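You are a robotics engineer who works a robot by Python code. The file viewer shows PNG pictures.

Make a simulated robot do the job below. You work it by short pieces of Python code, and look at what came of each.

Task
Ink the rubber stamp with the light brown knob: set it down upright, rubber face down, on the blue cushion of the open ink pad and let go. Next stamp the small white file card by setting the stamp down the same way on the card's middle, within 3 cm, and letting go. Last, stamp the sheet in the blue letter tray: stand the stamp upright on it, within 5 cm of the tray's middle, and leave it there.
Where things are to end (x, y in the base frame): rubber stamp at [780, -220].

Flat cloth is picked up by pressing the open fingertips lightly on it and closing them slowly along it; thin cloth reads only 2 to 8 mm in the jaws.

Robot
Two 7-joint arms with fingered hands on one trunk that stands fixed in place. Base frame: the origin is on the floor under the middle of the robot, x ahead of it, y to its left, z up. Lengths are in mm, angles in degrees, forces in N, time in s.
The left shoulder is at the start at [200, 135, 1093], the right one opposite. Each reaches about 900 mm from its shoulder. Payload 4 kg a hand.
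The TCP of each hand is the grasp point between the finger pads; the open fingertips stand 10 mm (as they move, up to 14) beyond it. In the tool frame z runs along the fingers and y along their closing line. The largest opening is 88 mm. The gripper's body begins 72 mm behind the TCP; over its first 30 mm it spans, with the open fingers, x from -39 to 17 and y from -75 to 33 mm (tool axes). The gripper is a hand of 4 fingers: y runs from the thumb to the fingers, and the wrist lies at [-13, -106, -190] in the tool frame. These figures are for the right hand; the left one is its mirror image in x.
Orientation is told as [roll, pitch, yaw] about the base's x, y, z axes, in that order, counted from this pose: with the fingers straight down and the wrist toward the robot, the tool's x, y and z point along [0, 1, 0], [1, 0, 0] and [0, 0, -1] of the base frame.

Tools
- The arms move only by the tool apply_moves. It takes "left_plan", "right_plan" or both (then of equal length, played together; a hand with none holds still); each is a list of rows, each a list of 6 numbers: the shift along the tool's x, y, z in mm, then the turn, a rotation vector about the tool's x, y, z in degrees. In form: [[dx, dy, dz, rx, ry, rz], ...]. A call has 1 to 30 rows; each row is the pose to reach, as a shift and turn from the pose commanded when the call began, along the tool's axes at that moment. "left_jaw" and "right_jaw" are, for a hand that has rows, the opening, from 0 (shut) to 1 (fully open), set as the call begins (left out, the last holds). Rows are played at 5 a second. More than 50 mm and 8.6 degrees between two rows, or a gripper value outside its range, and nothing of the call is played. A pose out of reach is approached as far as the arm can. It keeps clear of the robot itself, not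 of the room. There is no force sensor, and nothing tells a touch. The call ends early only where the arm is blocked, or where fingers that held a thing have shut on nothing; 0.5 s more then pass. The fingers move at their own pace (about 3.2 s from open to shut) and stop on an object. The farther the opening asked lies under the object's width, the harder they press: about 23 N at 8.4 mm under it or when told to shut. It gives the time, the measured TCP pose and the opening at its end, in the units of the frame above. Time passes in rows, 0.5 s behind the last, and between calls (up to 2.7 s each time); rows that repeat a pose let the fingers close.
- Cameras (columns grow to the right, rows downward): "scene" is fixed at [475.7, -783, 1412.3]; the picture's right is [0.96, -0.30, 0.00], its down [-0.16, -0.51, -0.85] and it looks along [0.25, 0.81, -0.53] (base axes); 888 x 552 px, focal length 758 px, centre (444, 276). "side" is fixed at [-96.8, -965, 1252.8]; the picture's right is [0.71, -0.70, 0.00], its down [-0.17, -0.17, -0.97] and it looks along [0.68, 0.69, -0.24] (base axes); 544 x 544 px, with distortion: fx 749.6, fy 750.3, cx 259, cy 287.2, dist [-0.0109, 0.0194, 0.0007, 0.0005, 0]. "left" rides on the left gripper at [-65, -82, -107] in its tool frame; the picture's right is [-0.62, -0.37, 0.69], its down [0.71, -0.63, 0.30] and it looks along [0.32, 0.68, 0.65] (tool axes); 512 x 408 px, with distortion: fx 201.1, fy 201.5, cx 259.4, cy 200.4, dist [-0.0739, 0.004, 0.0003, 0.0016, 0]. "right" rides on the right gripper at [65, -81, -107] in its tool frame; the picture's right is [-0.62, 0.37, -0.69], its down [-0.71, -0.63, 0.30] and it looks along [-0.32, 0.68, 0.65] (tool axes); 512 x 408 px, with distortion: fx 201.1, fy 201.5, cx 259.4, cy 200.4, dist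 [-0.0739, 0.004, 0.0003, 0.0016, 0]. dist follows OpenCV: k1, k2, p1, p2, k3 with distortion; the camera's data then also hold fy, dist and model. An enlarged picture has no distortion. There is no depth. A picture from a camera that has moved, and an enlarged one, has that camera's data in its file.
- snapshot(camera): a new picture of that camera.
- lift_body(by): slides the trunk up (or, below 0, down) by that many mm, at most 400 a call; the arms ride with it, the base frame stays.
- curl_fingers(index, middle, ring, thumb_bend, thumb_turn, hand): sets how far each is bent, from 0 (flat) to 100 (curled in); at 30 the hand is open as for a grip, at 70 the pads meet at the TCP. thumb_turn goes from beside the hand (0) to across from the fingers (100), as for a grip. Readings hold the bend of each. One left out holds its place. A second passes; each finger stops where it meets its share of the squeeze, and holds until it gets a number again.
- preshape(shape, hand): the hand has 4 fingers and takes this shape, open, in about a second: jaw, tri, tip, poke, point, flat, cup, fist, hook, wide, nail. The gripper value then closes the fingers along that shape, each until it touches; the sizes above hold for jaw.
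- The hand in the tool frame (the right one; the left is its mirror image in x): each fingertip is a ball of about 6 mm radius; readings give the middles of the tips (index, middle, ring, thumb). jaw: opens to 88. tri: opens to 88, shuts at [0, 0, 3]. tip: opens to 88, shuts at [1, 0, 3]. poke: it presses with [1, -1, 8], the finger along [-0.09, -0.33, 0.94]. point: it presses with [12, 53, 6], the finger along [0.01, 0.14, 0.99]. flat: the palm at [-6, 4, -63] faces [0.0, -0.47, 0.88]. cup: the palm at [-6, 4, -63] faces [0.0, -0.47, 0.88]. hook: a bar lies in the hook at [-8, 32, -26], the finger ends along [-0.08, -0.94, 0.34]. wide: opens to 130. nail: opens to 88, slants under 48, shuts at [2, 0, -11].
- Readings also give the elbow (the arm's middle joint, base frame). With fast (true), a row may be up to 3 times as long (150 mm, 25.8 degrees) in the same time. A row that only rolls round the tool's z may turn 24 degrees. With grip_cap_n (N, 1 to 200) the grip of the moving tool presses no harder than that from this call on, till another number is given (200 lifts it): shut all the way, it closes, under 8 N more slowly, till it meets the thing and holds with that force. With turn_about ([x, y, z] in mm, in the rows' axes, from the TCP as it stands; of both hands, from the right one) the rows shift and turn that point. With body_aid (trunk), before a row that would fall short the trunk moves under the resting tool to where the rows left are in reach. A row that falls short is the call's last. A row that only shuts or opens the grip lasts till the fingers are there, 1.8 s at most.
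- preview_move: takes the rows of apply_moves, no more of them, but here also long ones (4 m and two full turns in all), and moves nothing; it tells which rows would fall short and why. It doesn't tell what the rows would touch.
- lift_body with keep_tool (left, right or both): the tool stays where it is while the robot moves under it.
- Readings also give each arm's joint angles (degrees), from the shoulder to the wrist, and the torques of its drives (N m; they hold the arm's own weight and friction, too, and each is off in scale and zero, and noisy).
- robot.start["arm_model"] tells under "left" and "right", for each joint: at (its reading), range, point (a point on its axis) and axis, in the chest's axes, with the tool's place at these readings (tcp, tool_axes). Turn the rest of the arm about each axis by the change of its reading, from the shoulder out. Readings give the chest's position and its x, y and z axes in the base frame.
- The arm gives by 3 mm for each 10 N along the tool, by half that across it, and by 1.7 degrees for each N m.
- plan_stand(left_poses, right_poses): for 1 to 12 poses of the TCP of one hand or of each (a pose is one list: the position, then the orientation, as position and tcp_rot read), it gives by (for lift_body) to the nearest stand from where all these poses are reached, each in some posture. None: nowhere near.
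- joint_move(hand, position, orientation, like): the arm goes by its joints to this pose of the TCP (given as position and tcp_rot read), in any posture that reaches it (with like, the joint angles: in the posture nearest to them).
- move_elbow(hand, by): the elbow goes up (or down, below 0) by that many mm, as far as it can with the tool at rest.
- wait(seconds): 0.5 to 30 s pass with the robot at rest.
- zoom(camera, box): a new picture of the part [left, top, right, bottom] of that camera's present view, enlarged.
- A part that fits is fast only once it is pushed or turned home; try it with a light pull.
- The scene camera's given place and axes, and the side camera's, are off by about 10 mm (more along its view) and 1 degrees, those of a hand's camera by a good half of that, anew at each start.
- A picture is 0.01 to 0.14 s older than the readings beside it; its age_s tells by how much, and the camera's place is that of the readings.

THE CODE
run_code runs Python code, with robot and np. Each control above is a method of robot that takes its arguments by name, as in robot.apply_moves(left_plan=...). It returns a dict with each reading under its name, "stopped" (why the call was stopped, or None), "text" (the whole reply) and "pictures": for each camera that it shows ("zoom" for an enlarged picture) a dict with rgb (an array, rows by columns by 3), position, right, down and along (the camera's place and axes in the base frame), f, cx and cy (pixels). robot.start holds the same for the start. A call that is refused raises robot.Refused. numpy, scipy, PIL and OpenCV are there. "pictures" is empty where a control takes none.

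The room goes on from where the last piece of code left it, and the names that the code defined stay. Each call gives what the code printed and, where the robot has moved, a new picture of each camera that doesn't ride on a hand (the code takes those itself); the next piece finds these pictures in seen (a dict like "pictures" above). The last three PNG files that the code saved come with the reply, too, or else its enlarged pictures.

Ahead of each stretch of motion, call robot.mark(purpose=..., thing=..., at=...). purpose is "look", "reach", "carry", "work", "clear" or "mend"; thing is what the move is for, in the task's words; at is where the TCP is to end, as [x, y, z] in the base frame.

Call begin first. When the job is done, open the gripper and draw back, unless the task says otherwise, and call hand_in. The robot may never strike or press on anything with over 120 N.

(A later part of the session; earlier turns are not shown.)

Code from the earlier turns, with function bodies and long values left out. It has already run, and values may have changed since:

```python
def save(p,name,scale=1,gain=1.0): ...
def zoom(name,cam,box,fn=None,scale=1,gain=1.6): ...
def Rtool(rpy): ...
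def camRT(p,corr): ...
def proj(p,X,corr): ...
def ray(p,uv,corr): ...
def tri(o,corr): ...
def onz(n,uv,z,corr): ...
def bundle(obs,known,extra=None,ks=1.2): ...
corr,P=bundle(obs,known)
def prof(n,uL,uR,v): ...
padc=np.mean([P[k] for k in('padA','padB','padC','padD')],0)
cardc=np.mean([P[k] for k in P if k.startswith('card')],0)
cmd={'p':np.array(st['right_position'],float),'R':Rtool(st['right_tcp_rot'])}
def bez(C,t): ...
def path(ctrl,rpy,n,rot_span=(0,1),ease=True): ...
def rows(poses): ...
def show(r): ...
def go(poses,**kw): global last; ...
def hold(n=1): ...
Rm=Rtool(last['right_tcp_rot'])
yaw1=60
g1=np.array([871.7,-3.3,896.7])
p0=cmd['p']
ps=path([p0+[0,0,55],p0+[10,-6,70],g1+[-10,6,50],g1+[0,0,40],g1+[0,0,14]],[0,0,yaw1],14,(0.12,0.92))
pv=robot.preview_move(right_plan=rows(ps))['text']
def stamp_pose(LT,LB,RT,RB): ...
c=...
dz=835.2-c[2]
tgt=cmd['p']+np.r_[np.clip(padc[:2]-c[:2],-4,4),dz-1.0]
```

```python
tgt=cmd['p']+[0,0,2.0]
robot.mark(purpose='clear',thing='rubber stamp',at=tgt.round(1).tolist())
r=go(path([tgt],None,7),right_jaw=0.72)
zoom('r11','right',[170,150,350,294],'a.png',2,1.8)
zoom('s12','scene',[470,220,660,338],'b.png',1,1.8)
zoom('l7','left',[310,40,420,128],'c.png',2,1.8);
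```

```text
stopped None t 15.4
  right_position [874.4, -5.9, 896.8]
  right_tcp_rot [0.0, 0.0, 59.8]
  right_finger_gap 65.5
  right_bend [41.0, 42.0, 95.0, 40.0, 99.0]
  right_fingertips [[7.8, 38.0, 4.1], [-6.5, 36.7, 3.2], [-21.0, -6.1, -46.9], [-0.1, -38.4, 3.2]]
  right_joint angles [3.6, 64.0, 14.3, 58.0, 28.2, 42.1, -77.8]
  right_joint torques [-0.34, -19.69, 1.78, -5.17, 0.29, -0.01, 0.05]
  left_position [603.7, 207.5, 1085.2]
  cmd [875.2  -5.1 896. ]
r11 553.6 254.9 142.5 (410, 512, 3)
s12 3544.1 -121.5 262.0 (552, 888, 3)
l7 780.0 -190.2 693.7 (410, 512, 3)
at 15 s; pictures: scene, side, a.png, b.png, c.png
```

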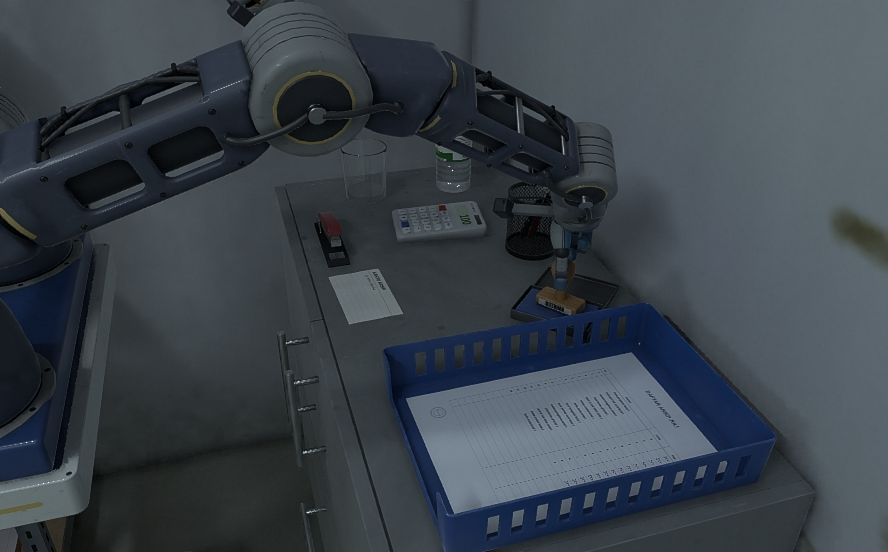

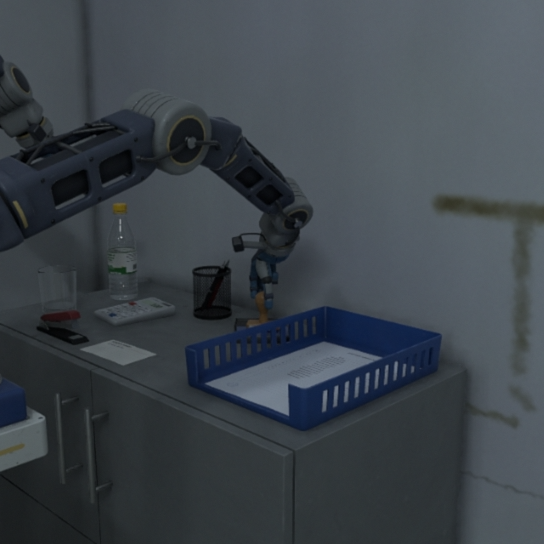

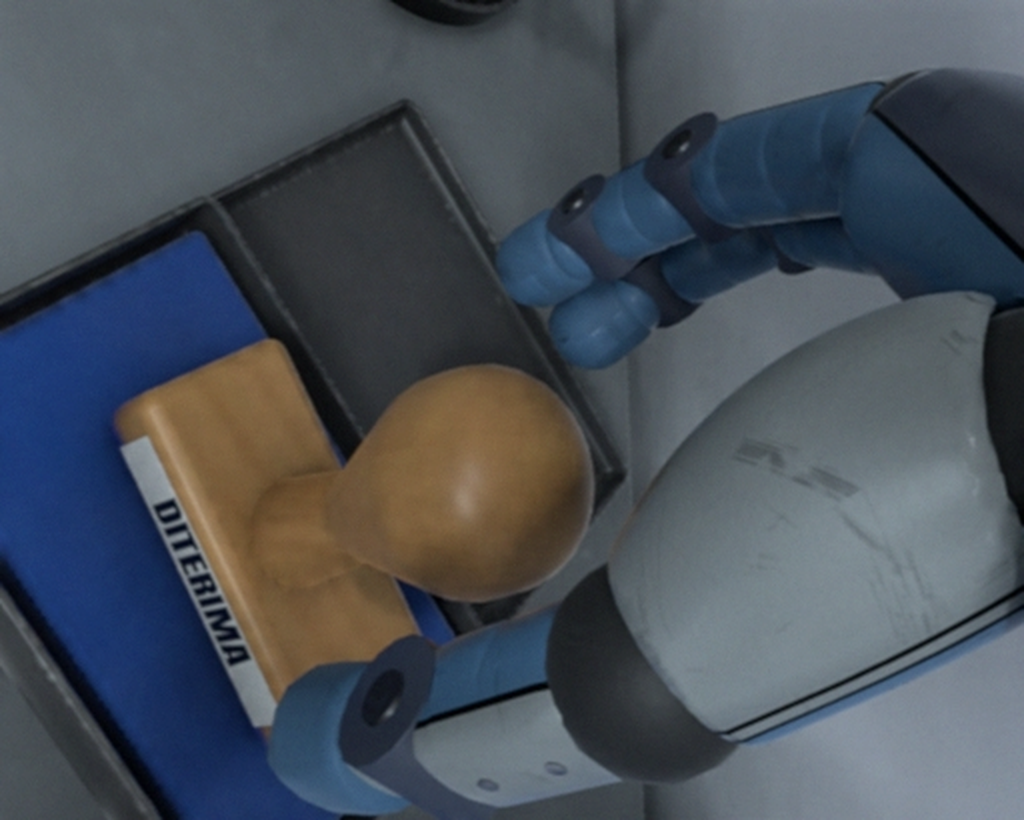

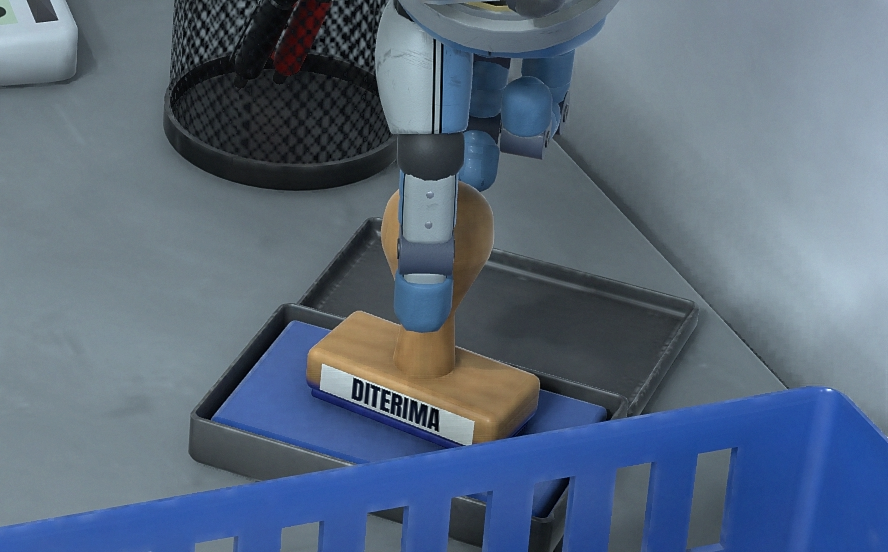

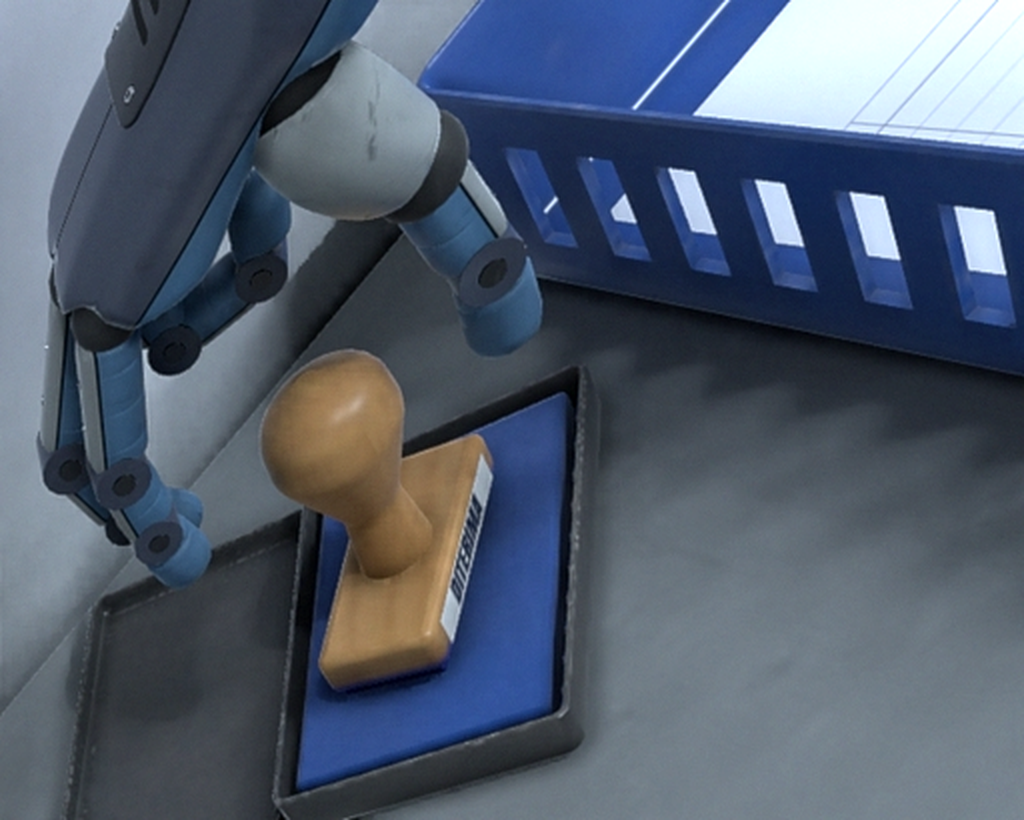

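```python
robot.mark(purpose='reach',thing='rubber stamp',at=cmd['p'].round(1).tolist())
r=go(hold(8),right_jaw=0.2,grip_cap_n=10)
assert 21<r['right_finger_gap']<30
yaw2=26
g2=np.r_[cardc[:2],883.0]+Rtool([0,0,yaw2])@np.array([0,2.3,0])
p0=cmd['p']
ps=path([p0+[0,0,45],p0+[-10,5,55],g2+[30,-15,55],g2+[0,0,45],g2+[0,0,13]],[0,0,yaw2],15,(0.12,0.9))
print(np.array([p for p,_ in ps]))
pv=robot.preview_move(right_plan=rows(ps))['text']; print(pv)
if pv.startswith('every row'):
    robot.mark(purpose='carry',thing='rubber stamp',at=g2.round(1).tolist())
    r=go(ps)
    zoom('r12','right',[150,140,350,300],'a.png',2,1.5)
    zoom('s13','scene',[270,215,460,333],'b.png',1,1.5)
    zoom('d13','side',[60,260,180,380],'c.png',2,1.6);
```

```text
stopped None t 18.1
  right_position [874.4, -5.8, 896.7]
  right_tcp_rot [0.0, 0.0, 59.8]
  right_finger_gap 23.1
  right_bend [62.0, 61.0, 100.0, 57.0, 100.0]
  right_fingertips [[6.9, 14.5, 3.5], [-8.0, 16.2, 3.7], [-21.9, -3.6, -55.5], [0.5, -21.6, 2.9]]
  right_joint angles [3.6, 64.0, 14.2, 57.9, 28.2, 42.1, -77.8]
  right_joint torques [-0.17, -19.59, 1.73, -4.87, 0.35, -0.07, 0.03]
  left_position [603.7, 207.5, 1085.2]
  cmd [875.2  -5.1 896. ]
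[[875.1  -5.  902.9]
 [872.8  -3.8 914.8]
 [862.3   1.7 927. ]
 [844.2  11.1 934.1]
 [822.   22.7 937.6]
 [797.1  35.7 938.9]
 [770.7  49.5 938.8]
 [743.8  63.6 937.4]
 [717.5  77.3 935. ]
 [692.8  90.2 931.5]
 [670.7 101.7 927. ]
 [652.2 111.3 921. ]
 [638.7 118.3 912.9]
 [632.7 121.3 902.8]
 [632.  121.7 896. ]]
every row is in reach
right fingertips at the last pose, as now bent (base frame): [[641.0, 134.0, 893.0], [649.0, 121.0, 893.0], [636.0, 101.0, 951.0], [611.0, 112.0, 893.0]]
stopped None t 21.6
  right_position [631.7, 120.9, 894.9]
  right_tcp_rot [-0.1, 0.1, 26.1]
  right_finger_gap 23.2
  right_bend [61.0, 61.0, 100.0, 57.0, 100.0]
  right_fingertips [[8.9, 15.8, 3.1], [-8.0, 16.2, 3.7], [-22.2, -3.0, -54.9], [-0.4, -22.2, 3.2]]
  right_joint angles [-4.9, 39.1, 31.3, 122.5, 48.9, -23.9, -55.1]
  right_joint torques [0.23, -13.61, 2.57, -3.18, -0.07, -0.22, -0.04]
  left_position [603.6, 207.7, 1084.9]
  cmd [632.  121.7 896. ]
r12 494.8 282.0 153.5 (410, 512, 3)
s13 3544.1 813.2 285.3 (552, 888, 3)
d13 3392.9 901.6 123.7 (544, 544, 3)
at 22 s; pictures: scene, side, a.png, b.png, c.png
```

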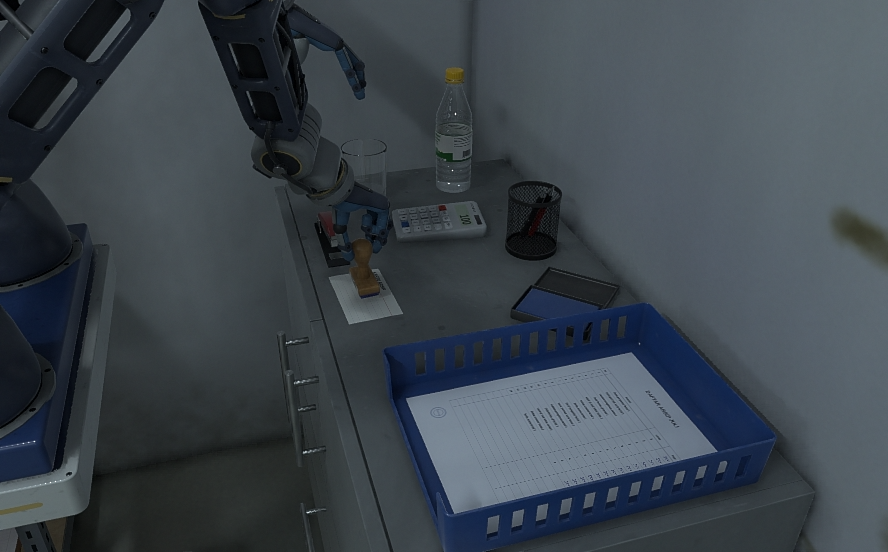

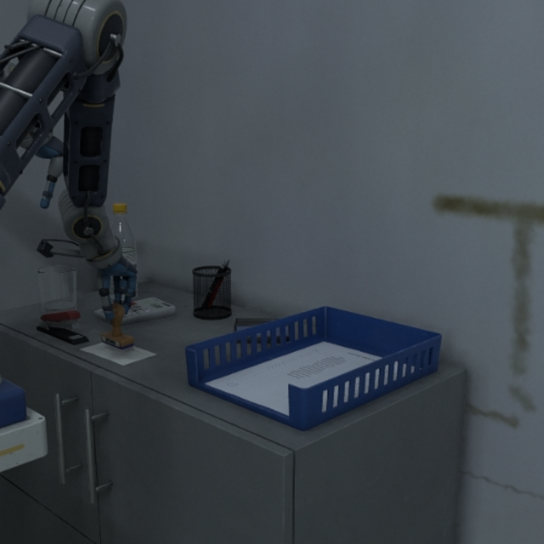

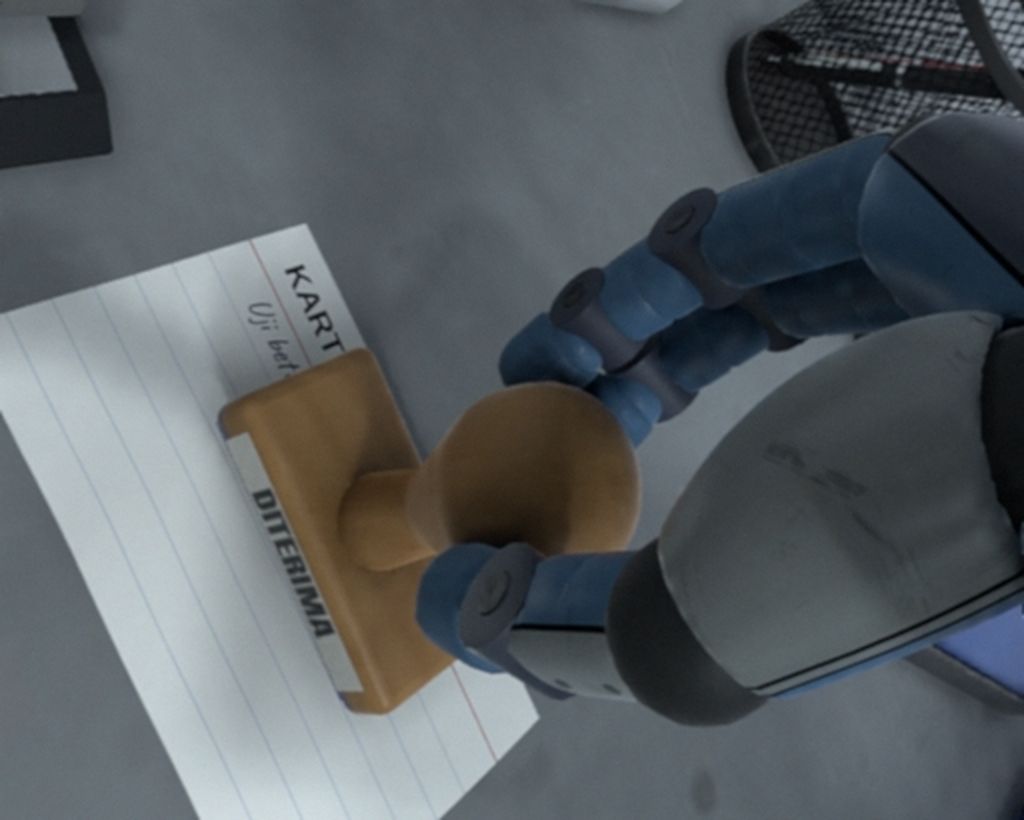

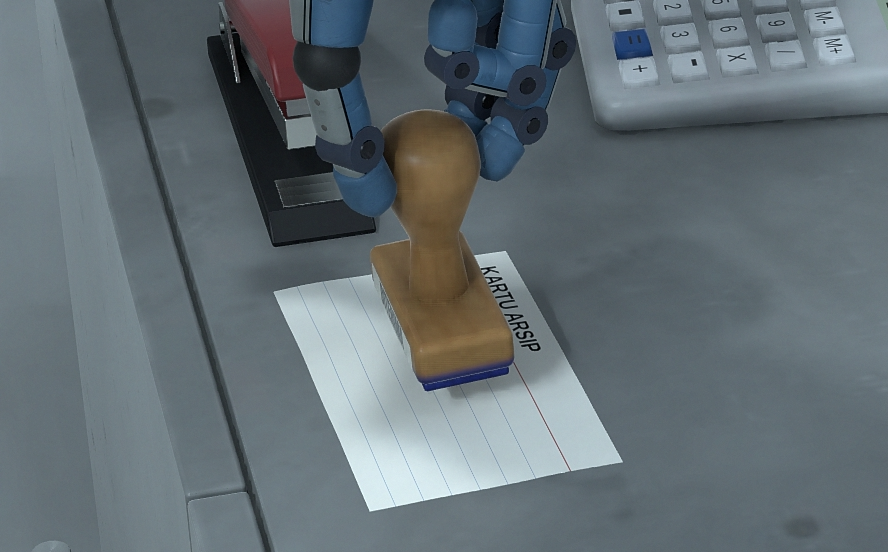

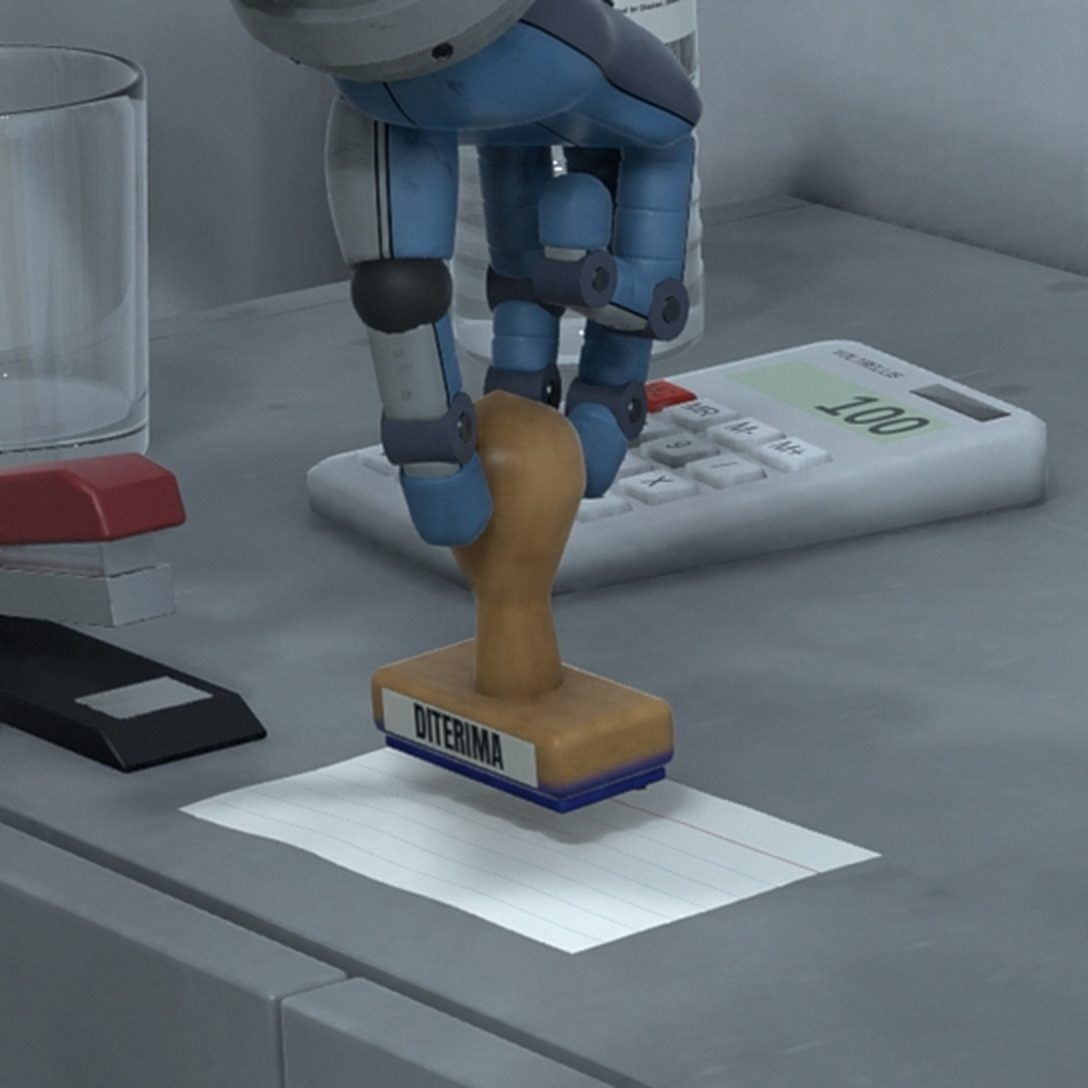

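```python
c,h=stamp_pose({'s13':(373,267),'d13':(382,688),'r12':(248,432)},{'s13':(374,291),'d13':(383,730),'r12':(226,440)},{'s13':(410,349),'d13':(535,743),'r12':(362,690)},{'s13':(411,373),'d13':(537,787),'r12':(337,692)})
print('card',onz('s13',(623,463),821.5,corr),onz('s13',(274,292),821.5,corr))
dz=821.5-c[2]; print(dz)
assert -15<dz<-9 and np.linalg.norm(c[:2]-cardc[:2])<6
tgt=cmd['p']+[0,0,dz-1.8]
robot.mark(purpose='carry',thing='rubber stamp',at=tgt.round(1).tolist())
r=go(path([tgt],None,5))
zoom('r13','right',[150,140,350,300],'a.png',2,1.5)
zoom('s14','scene',[270,215,460,333],'b.png',1,1.5)
zoom('d14','side',[60,260,180,380],'c.png',2,1.6);
```

```text
label [614.7 145.5 848.5] [614.8 145.9 839.8] [616.4  96.1 848.3] [616.3  96.  839.7]
base centre [630.  121.3 833.9] heading -88.2 slope -0.2
card [670.9  59.  821.5] [588.8 181.8 821.5]
-12.438683326391242
stopped None t 22.8
  right_position [630.7, 121.5, 882.1]
  right_tcp_rot [-0.1, 0.1, 26.1]
  right_finger_gap 23.5
  right_bend [61.0, 61.0, 100.0, 57.0, 100.0]
  right_fingertips [[8.9, 15.8, 3.1], [-8.0, 16.2, 3.7], [-22.2, -3.0, -54.9], [-1.6, -22.2, 2.5]]
  right_joint angles [-4.6, 41.4, 31.8, 122.3, 46.6, -25.7, -53.7]
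  right_joint torques [-0.38, -13.52, 2.63, -3.03, -0.09, -0.32, -0.01]
  left_position [603.7, 207.6, 1085.2]
  cmd [632.  121.7 881.8]
r13 494.8 282.0 153.5 (410, 512, 3)
s14 3544.1 813.2 285.3 (552, 888, 3)
d14 3392.9 901.6 123.7 (544, 544, 3)
at 23 s; pictures: scene, side, a.png, b.png, c.png
```

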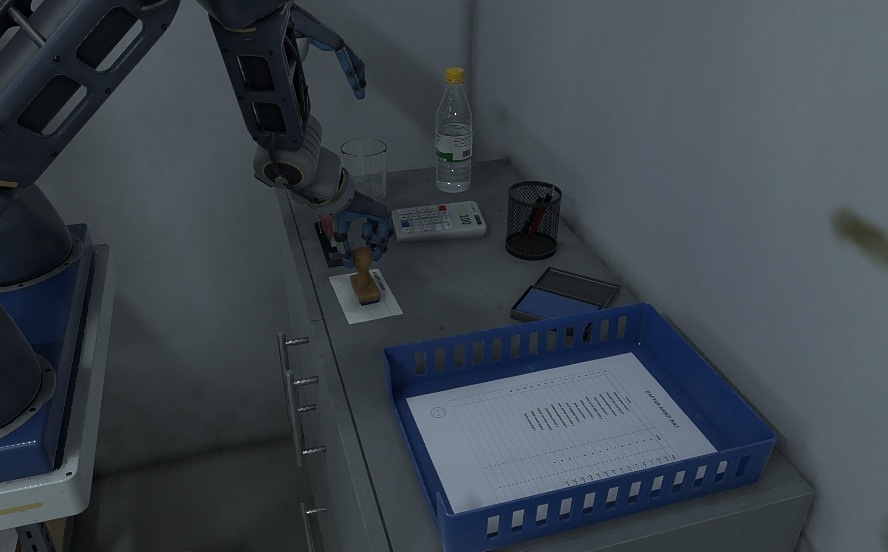

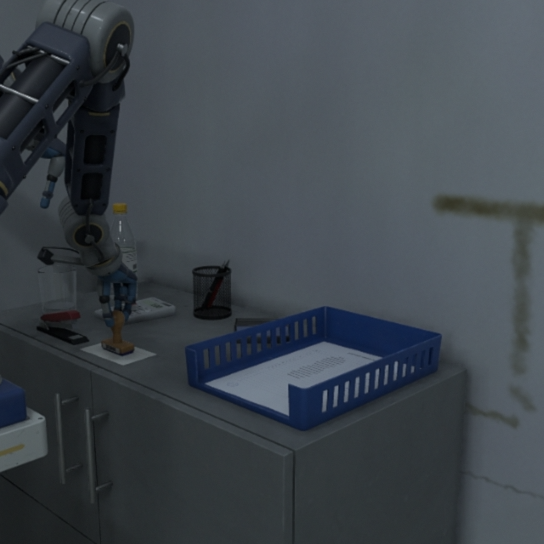

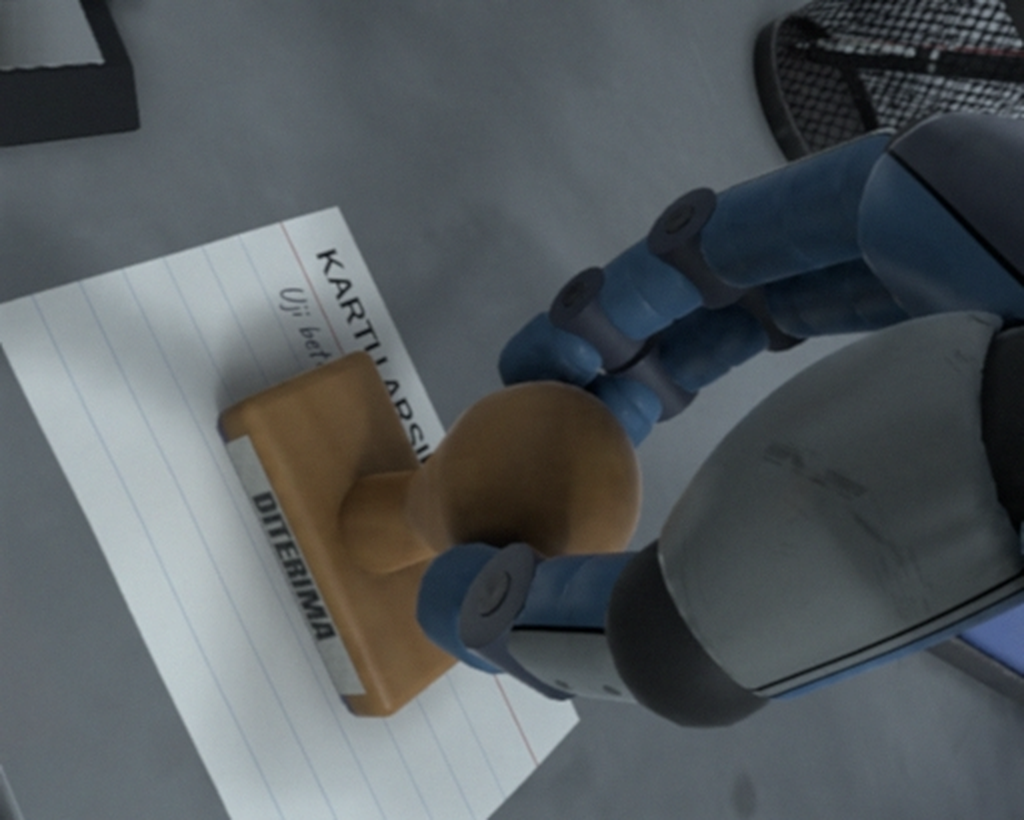

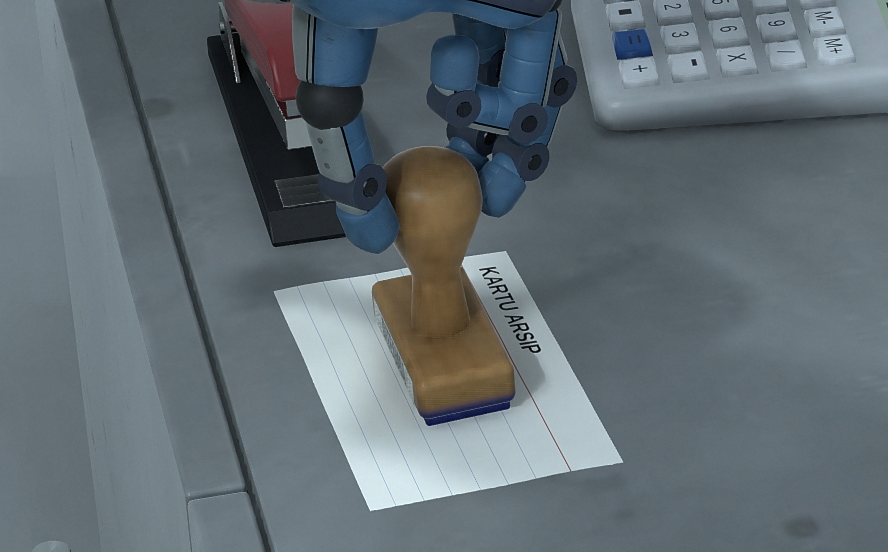

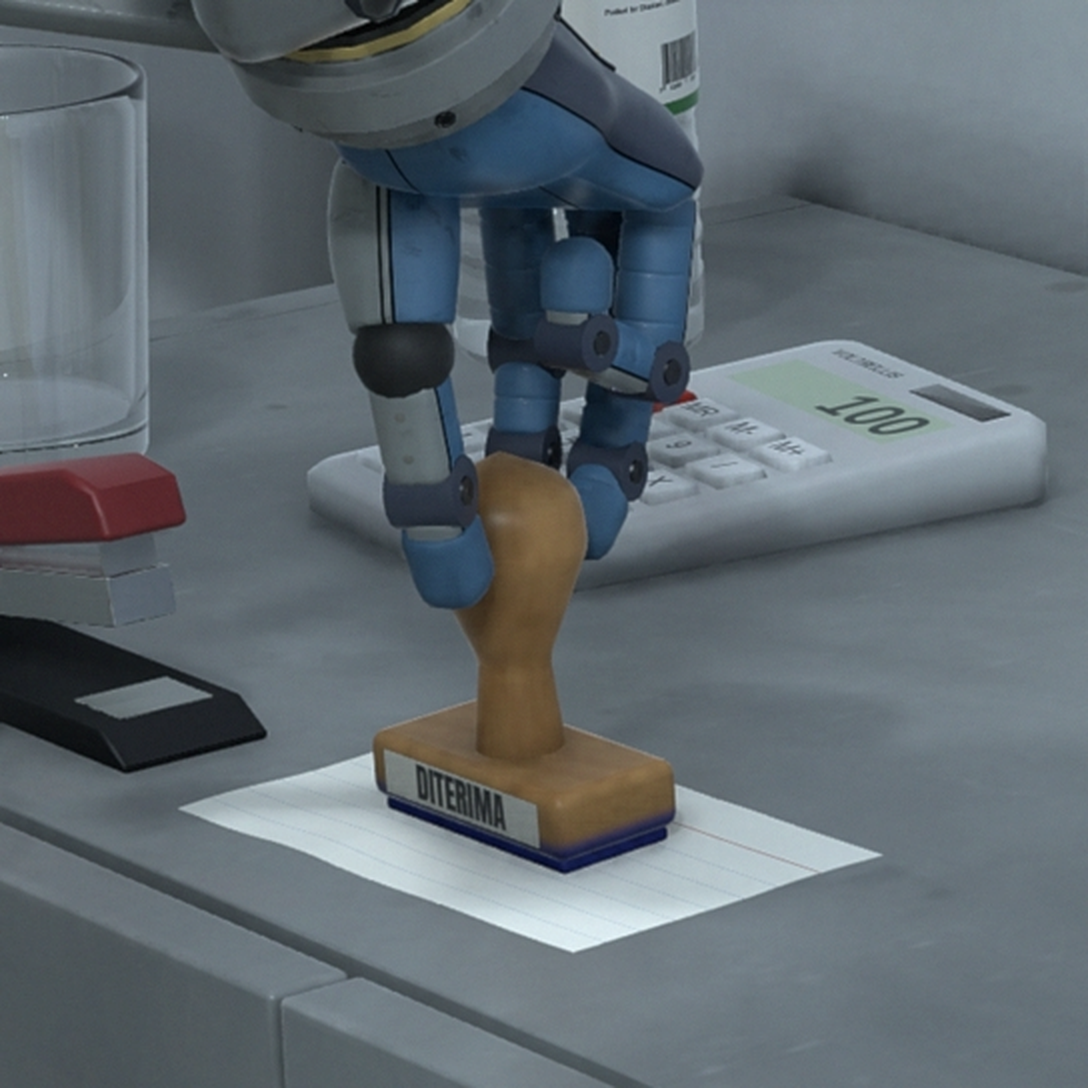

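```python
robot.mark(purpose='clear',thing='rubber stamp',at=cmd['p'].round(1).tolist())
r=go(hold(7),right_jaw=0.72)
zoom('r14','right',[150,140,350,300],'a.png',2,1.5)
zoom('s15','scene',[370,290,790,552],'b.png',2,1.5)
zoom('d15','side',[60,260,180,380],'c.png',2,1.6);
```

```text
stopped None t 25.2
  right_position [630.7, 121.4, 882.3]
  right_tcp_rot [-0.1, 0.1, 26.1]
  right_finger_gap 65.2
  right_bend [41.0, 41.0, 95.0, 40.0, 99.0]
  right_fingertips [[8.6, 36.7, 4.0], [-7.4, 37.1, 2.7], [-20.7, -5.9, -46.6], [0.1, -39.1, 2.9]]
  right_joint angles [-4.6, 41.4, 31.8, 122.3, 46.6, -25.7, -53.8]
  right_joint torques [-0.13, -13.23, 2.58, -2.8, -0.11, -0.31, 0.0]
  left_position [603.7, 207.6, 1085.2]
  cmd [632.  121.7 881.8]
r14 494.8 282.0 153.5 (410, 512, 3)
s15 1597.6 157.5 -29.5 (552, 888, 3)
d15 3392.9 901.6 123.7 (544, 544, 3)
at 25 s; pictures: scene, side, a.png, b.png, c.png
```

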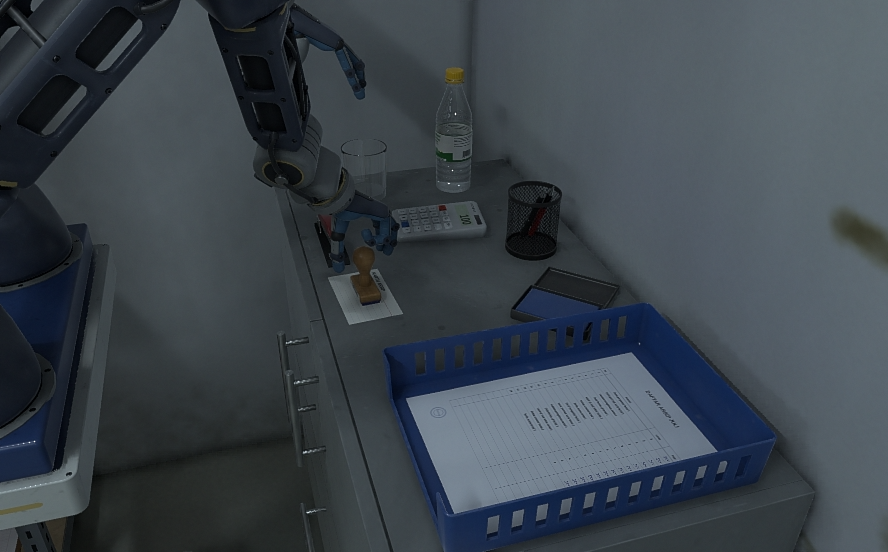

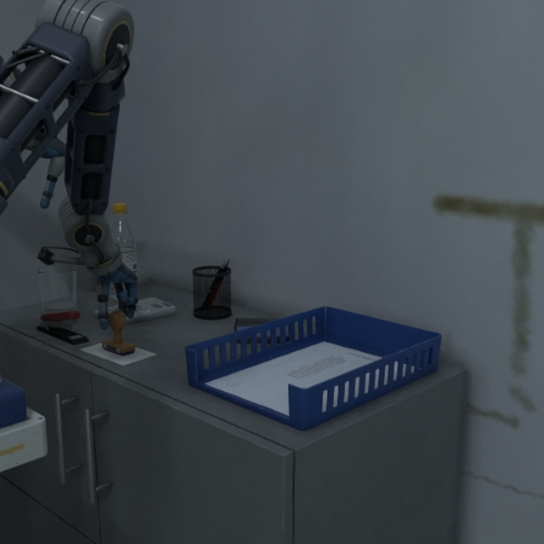

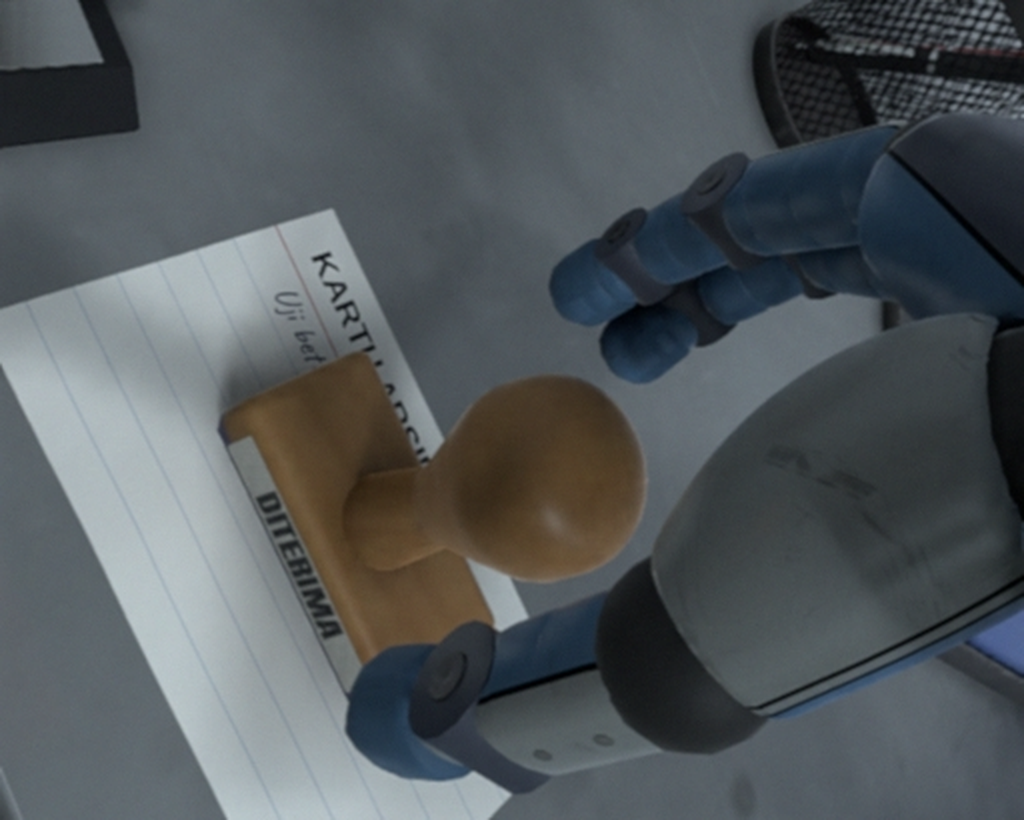

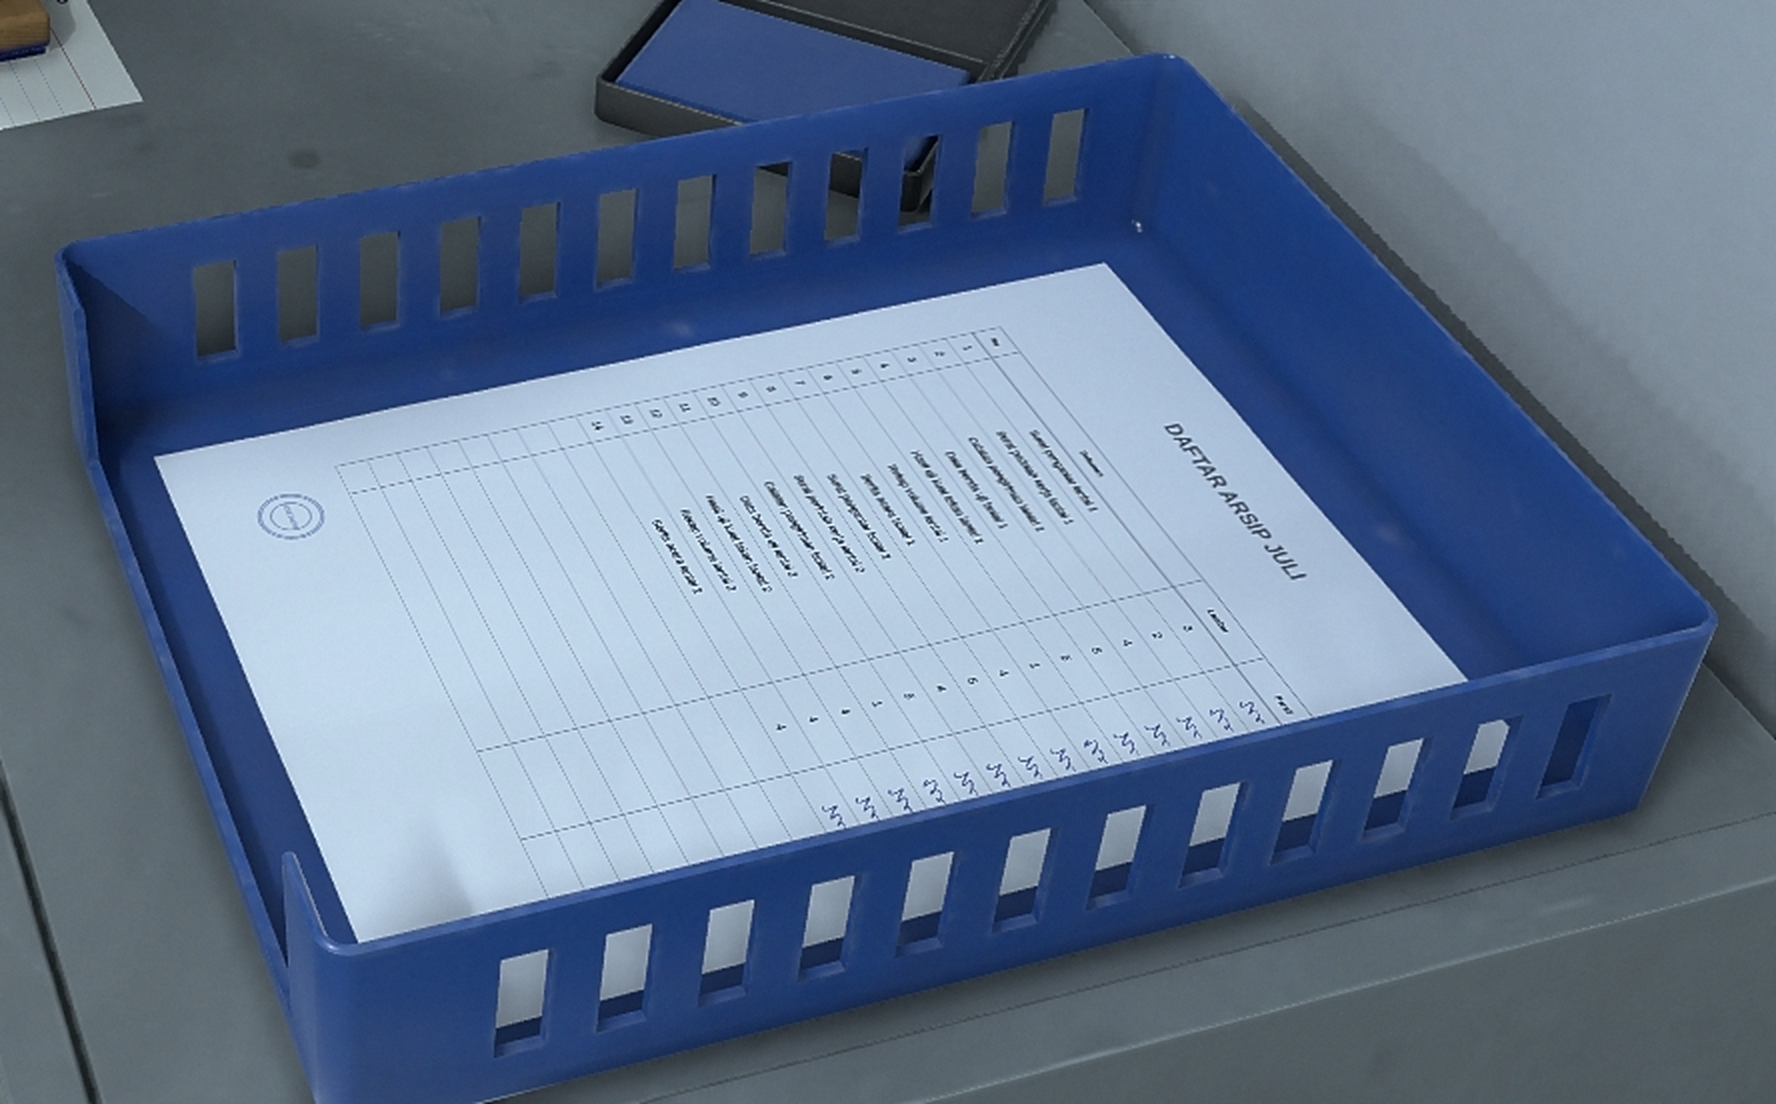

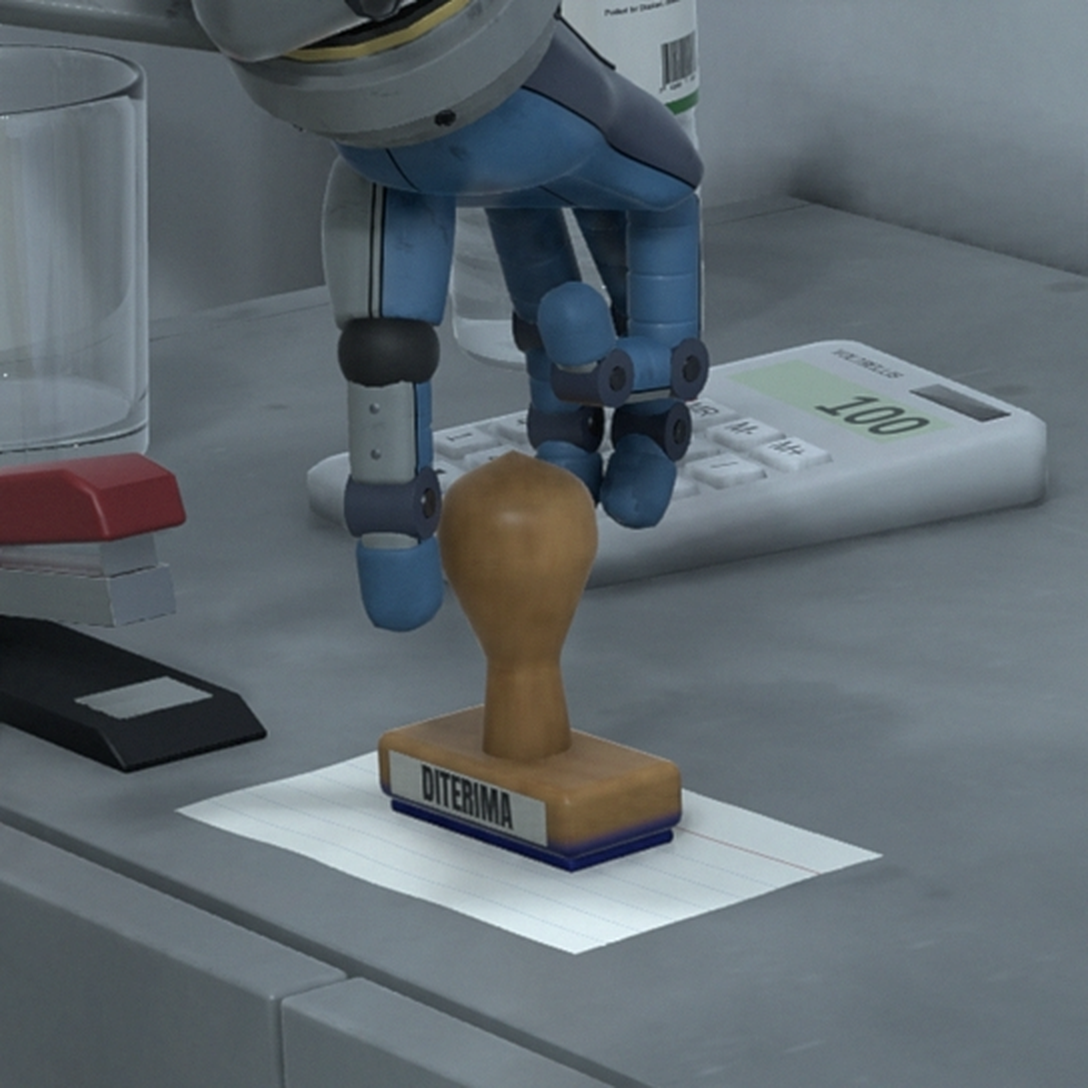

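```python
tgt=cmd['p']+cmd['R']@np.array([-0.8,1.0,0])
yaw3=24.5
g3=np.array([780,-219.5,886.7])+Rtool([0,0,yaw3])@np.array([0,2.0,0])+[1,0,0]
sv=dict(cmd); cmd['p']=tgt
p0=tgt
ps=path([p0+[0,0,70],p0+[25,-55,105],g3+[-35,80,135],g3+[0,0,125],g3+[0,0,13]],[0,0,yaw3],19,(0.12,0.9))
cmd.update(sv)
A=np.array([p for p,_ in ps]); print(A)
assert np.interp([55,135],-A[:,1],A[:,2]).min()>965
robot.mark(purpose='reach',thing='rubber stamp',at=tgt.round(1).tolist())
r=go([(tgt,cmd['R'])]*8,right_jaw=0.2,grip_cap_n=10)
assert 21<r['right_finger_gap']<30
pv=robot.preview_move(right_plan=rows(ps))['text']; print(pv)
if pv.startswith('every row'):
    robot.mark(purpose='carry',thing='rubber stamp',at=g3.round(1).tolist())
    r=go(ps)
    zoom('r16','right',[150,140,350,300],'a.png',2,1.4)
    zoom('s16','scene',[460,335,650,453],'b.png',1,1.5)
    zoom('d16','side',[255,270,375,390],'c.png',2,1.6);
```

```text
[[ 633.4  121.1  889.3]
 [ 634.2  119.2  901.8]
 [ 637.1  112.9  918. ]
 [ 642.8  100.   934.9]
 [ 651.4   80.5  950.2]
 [ 662.3   56.1  963.2]
 [ 674.7   27.9  974. ]
 [ 688.2   -2.8  982.7]
 [ 702.4  -35.1  989.2]
 [ 716.9  -68.2  993.4]
 [ 731.4 -101.1  994.8]
 [ 745.2 -132.8  992.8]
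 [ 758.  -162.   986.4]
 [ 768.9 -186.9  974.3]
 [ 776.6 -204.5  956.7]
 [ 780.7 -213.8  937. ]
 [ 782.3 -217.4  919.9]
 [ 782.8 -218.5  907.3]
 [ 782.8 -218.7  899.7]]
stopped None t 27.0
  right_position [632.3, 122.0, 883.0]
  right_tcp_rot [-0.1, 0.1, 26.1]
  right_finger_gap 24.7
  right_bend [61.0, 61.0, 100.0, 56.0, 100.0]
  right_fingertips [[8.2, 15.7, 3.2], [-7.0, 15.9, 3.5], [-20.7, -6.3, -52.4], [0.4, -20.9, 1.8]]
  right_joint angles [-4.6, 41.5, 31.7, 122.1, 46.5, -25.6, -53.8]
  right_joint torques [-0.01, -13.51, 2.73, -2.95, -0.12, -0.33, 0.01]
  left_position [603.7, 207.6, 1085.2]
  cmd [633.2 121.4 881.8]
every row is in reach
right fingertips at the last pose, as now bent (base frame): [[793.0, -205.0, 897.0], [799.0, -219.0, 897.0], [785.0, -240.0, 953.0], [763.0, -228.0, 898.0]]
stopped None t 31.3
  right_position [781.7, -219.7, 899.0]
  right_tcp_rot [-0.1, 0.2, 24.3]
  right_finger_gap 24.5
  right_bend [61.0, 61.0, 100.0, 56.0, 100.0]
  right_fingertips [[8.6, 16.9, 3.8], [-7.0, 15.9, 3.5], [-20.7, -4.4, -56.5], [0.4, -20.9, 1.8]]
  right_joint angles [29.7, 47.0, 19.8, 96.8, 45.9, 14.2, -86.4]
  right_joint torques [0.45, -16.65, 2.58, -3.89, 0.2, -0.08, -0.05]
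  left_position [603.7, 207.3, 1085.3]
  cmd [ 782.8 -218.7  899.7]
r16 494.8 282.0 153.5 (410, 512, 3)
s16 3544.1 -74.8 -275.5 (552, 888, 3)
d16 3397.7 18.1 78.1 (544, 544, 3)
at 31 s; pictures: scene, side, a.png, b.png, c.png
```

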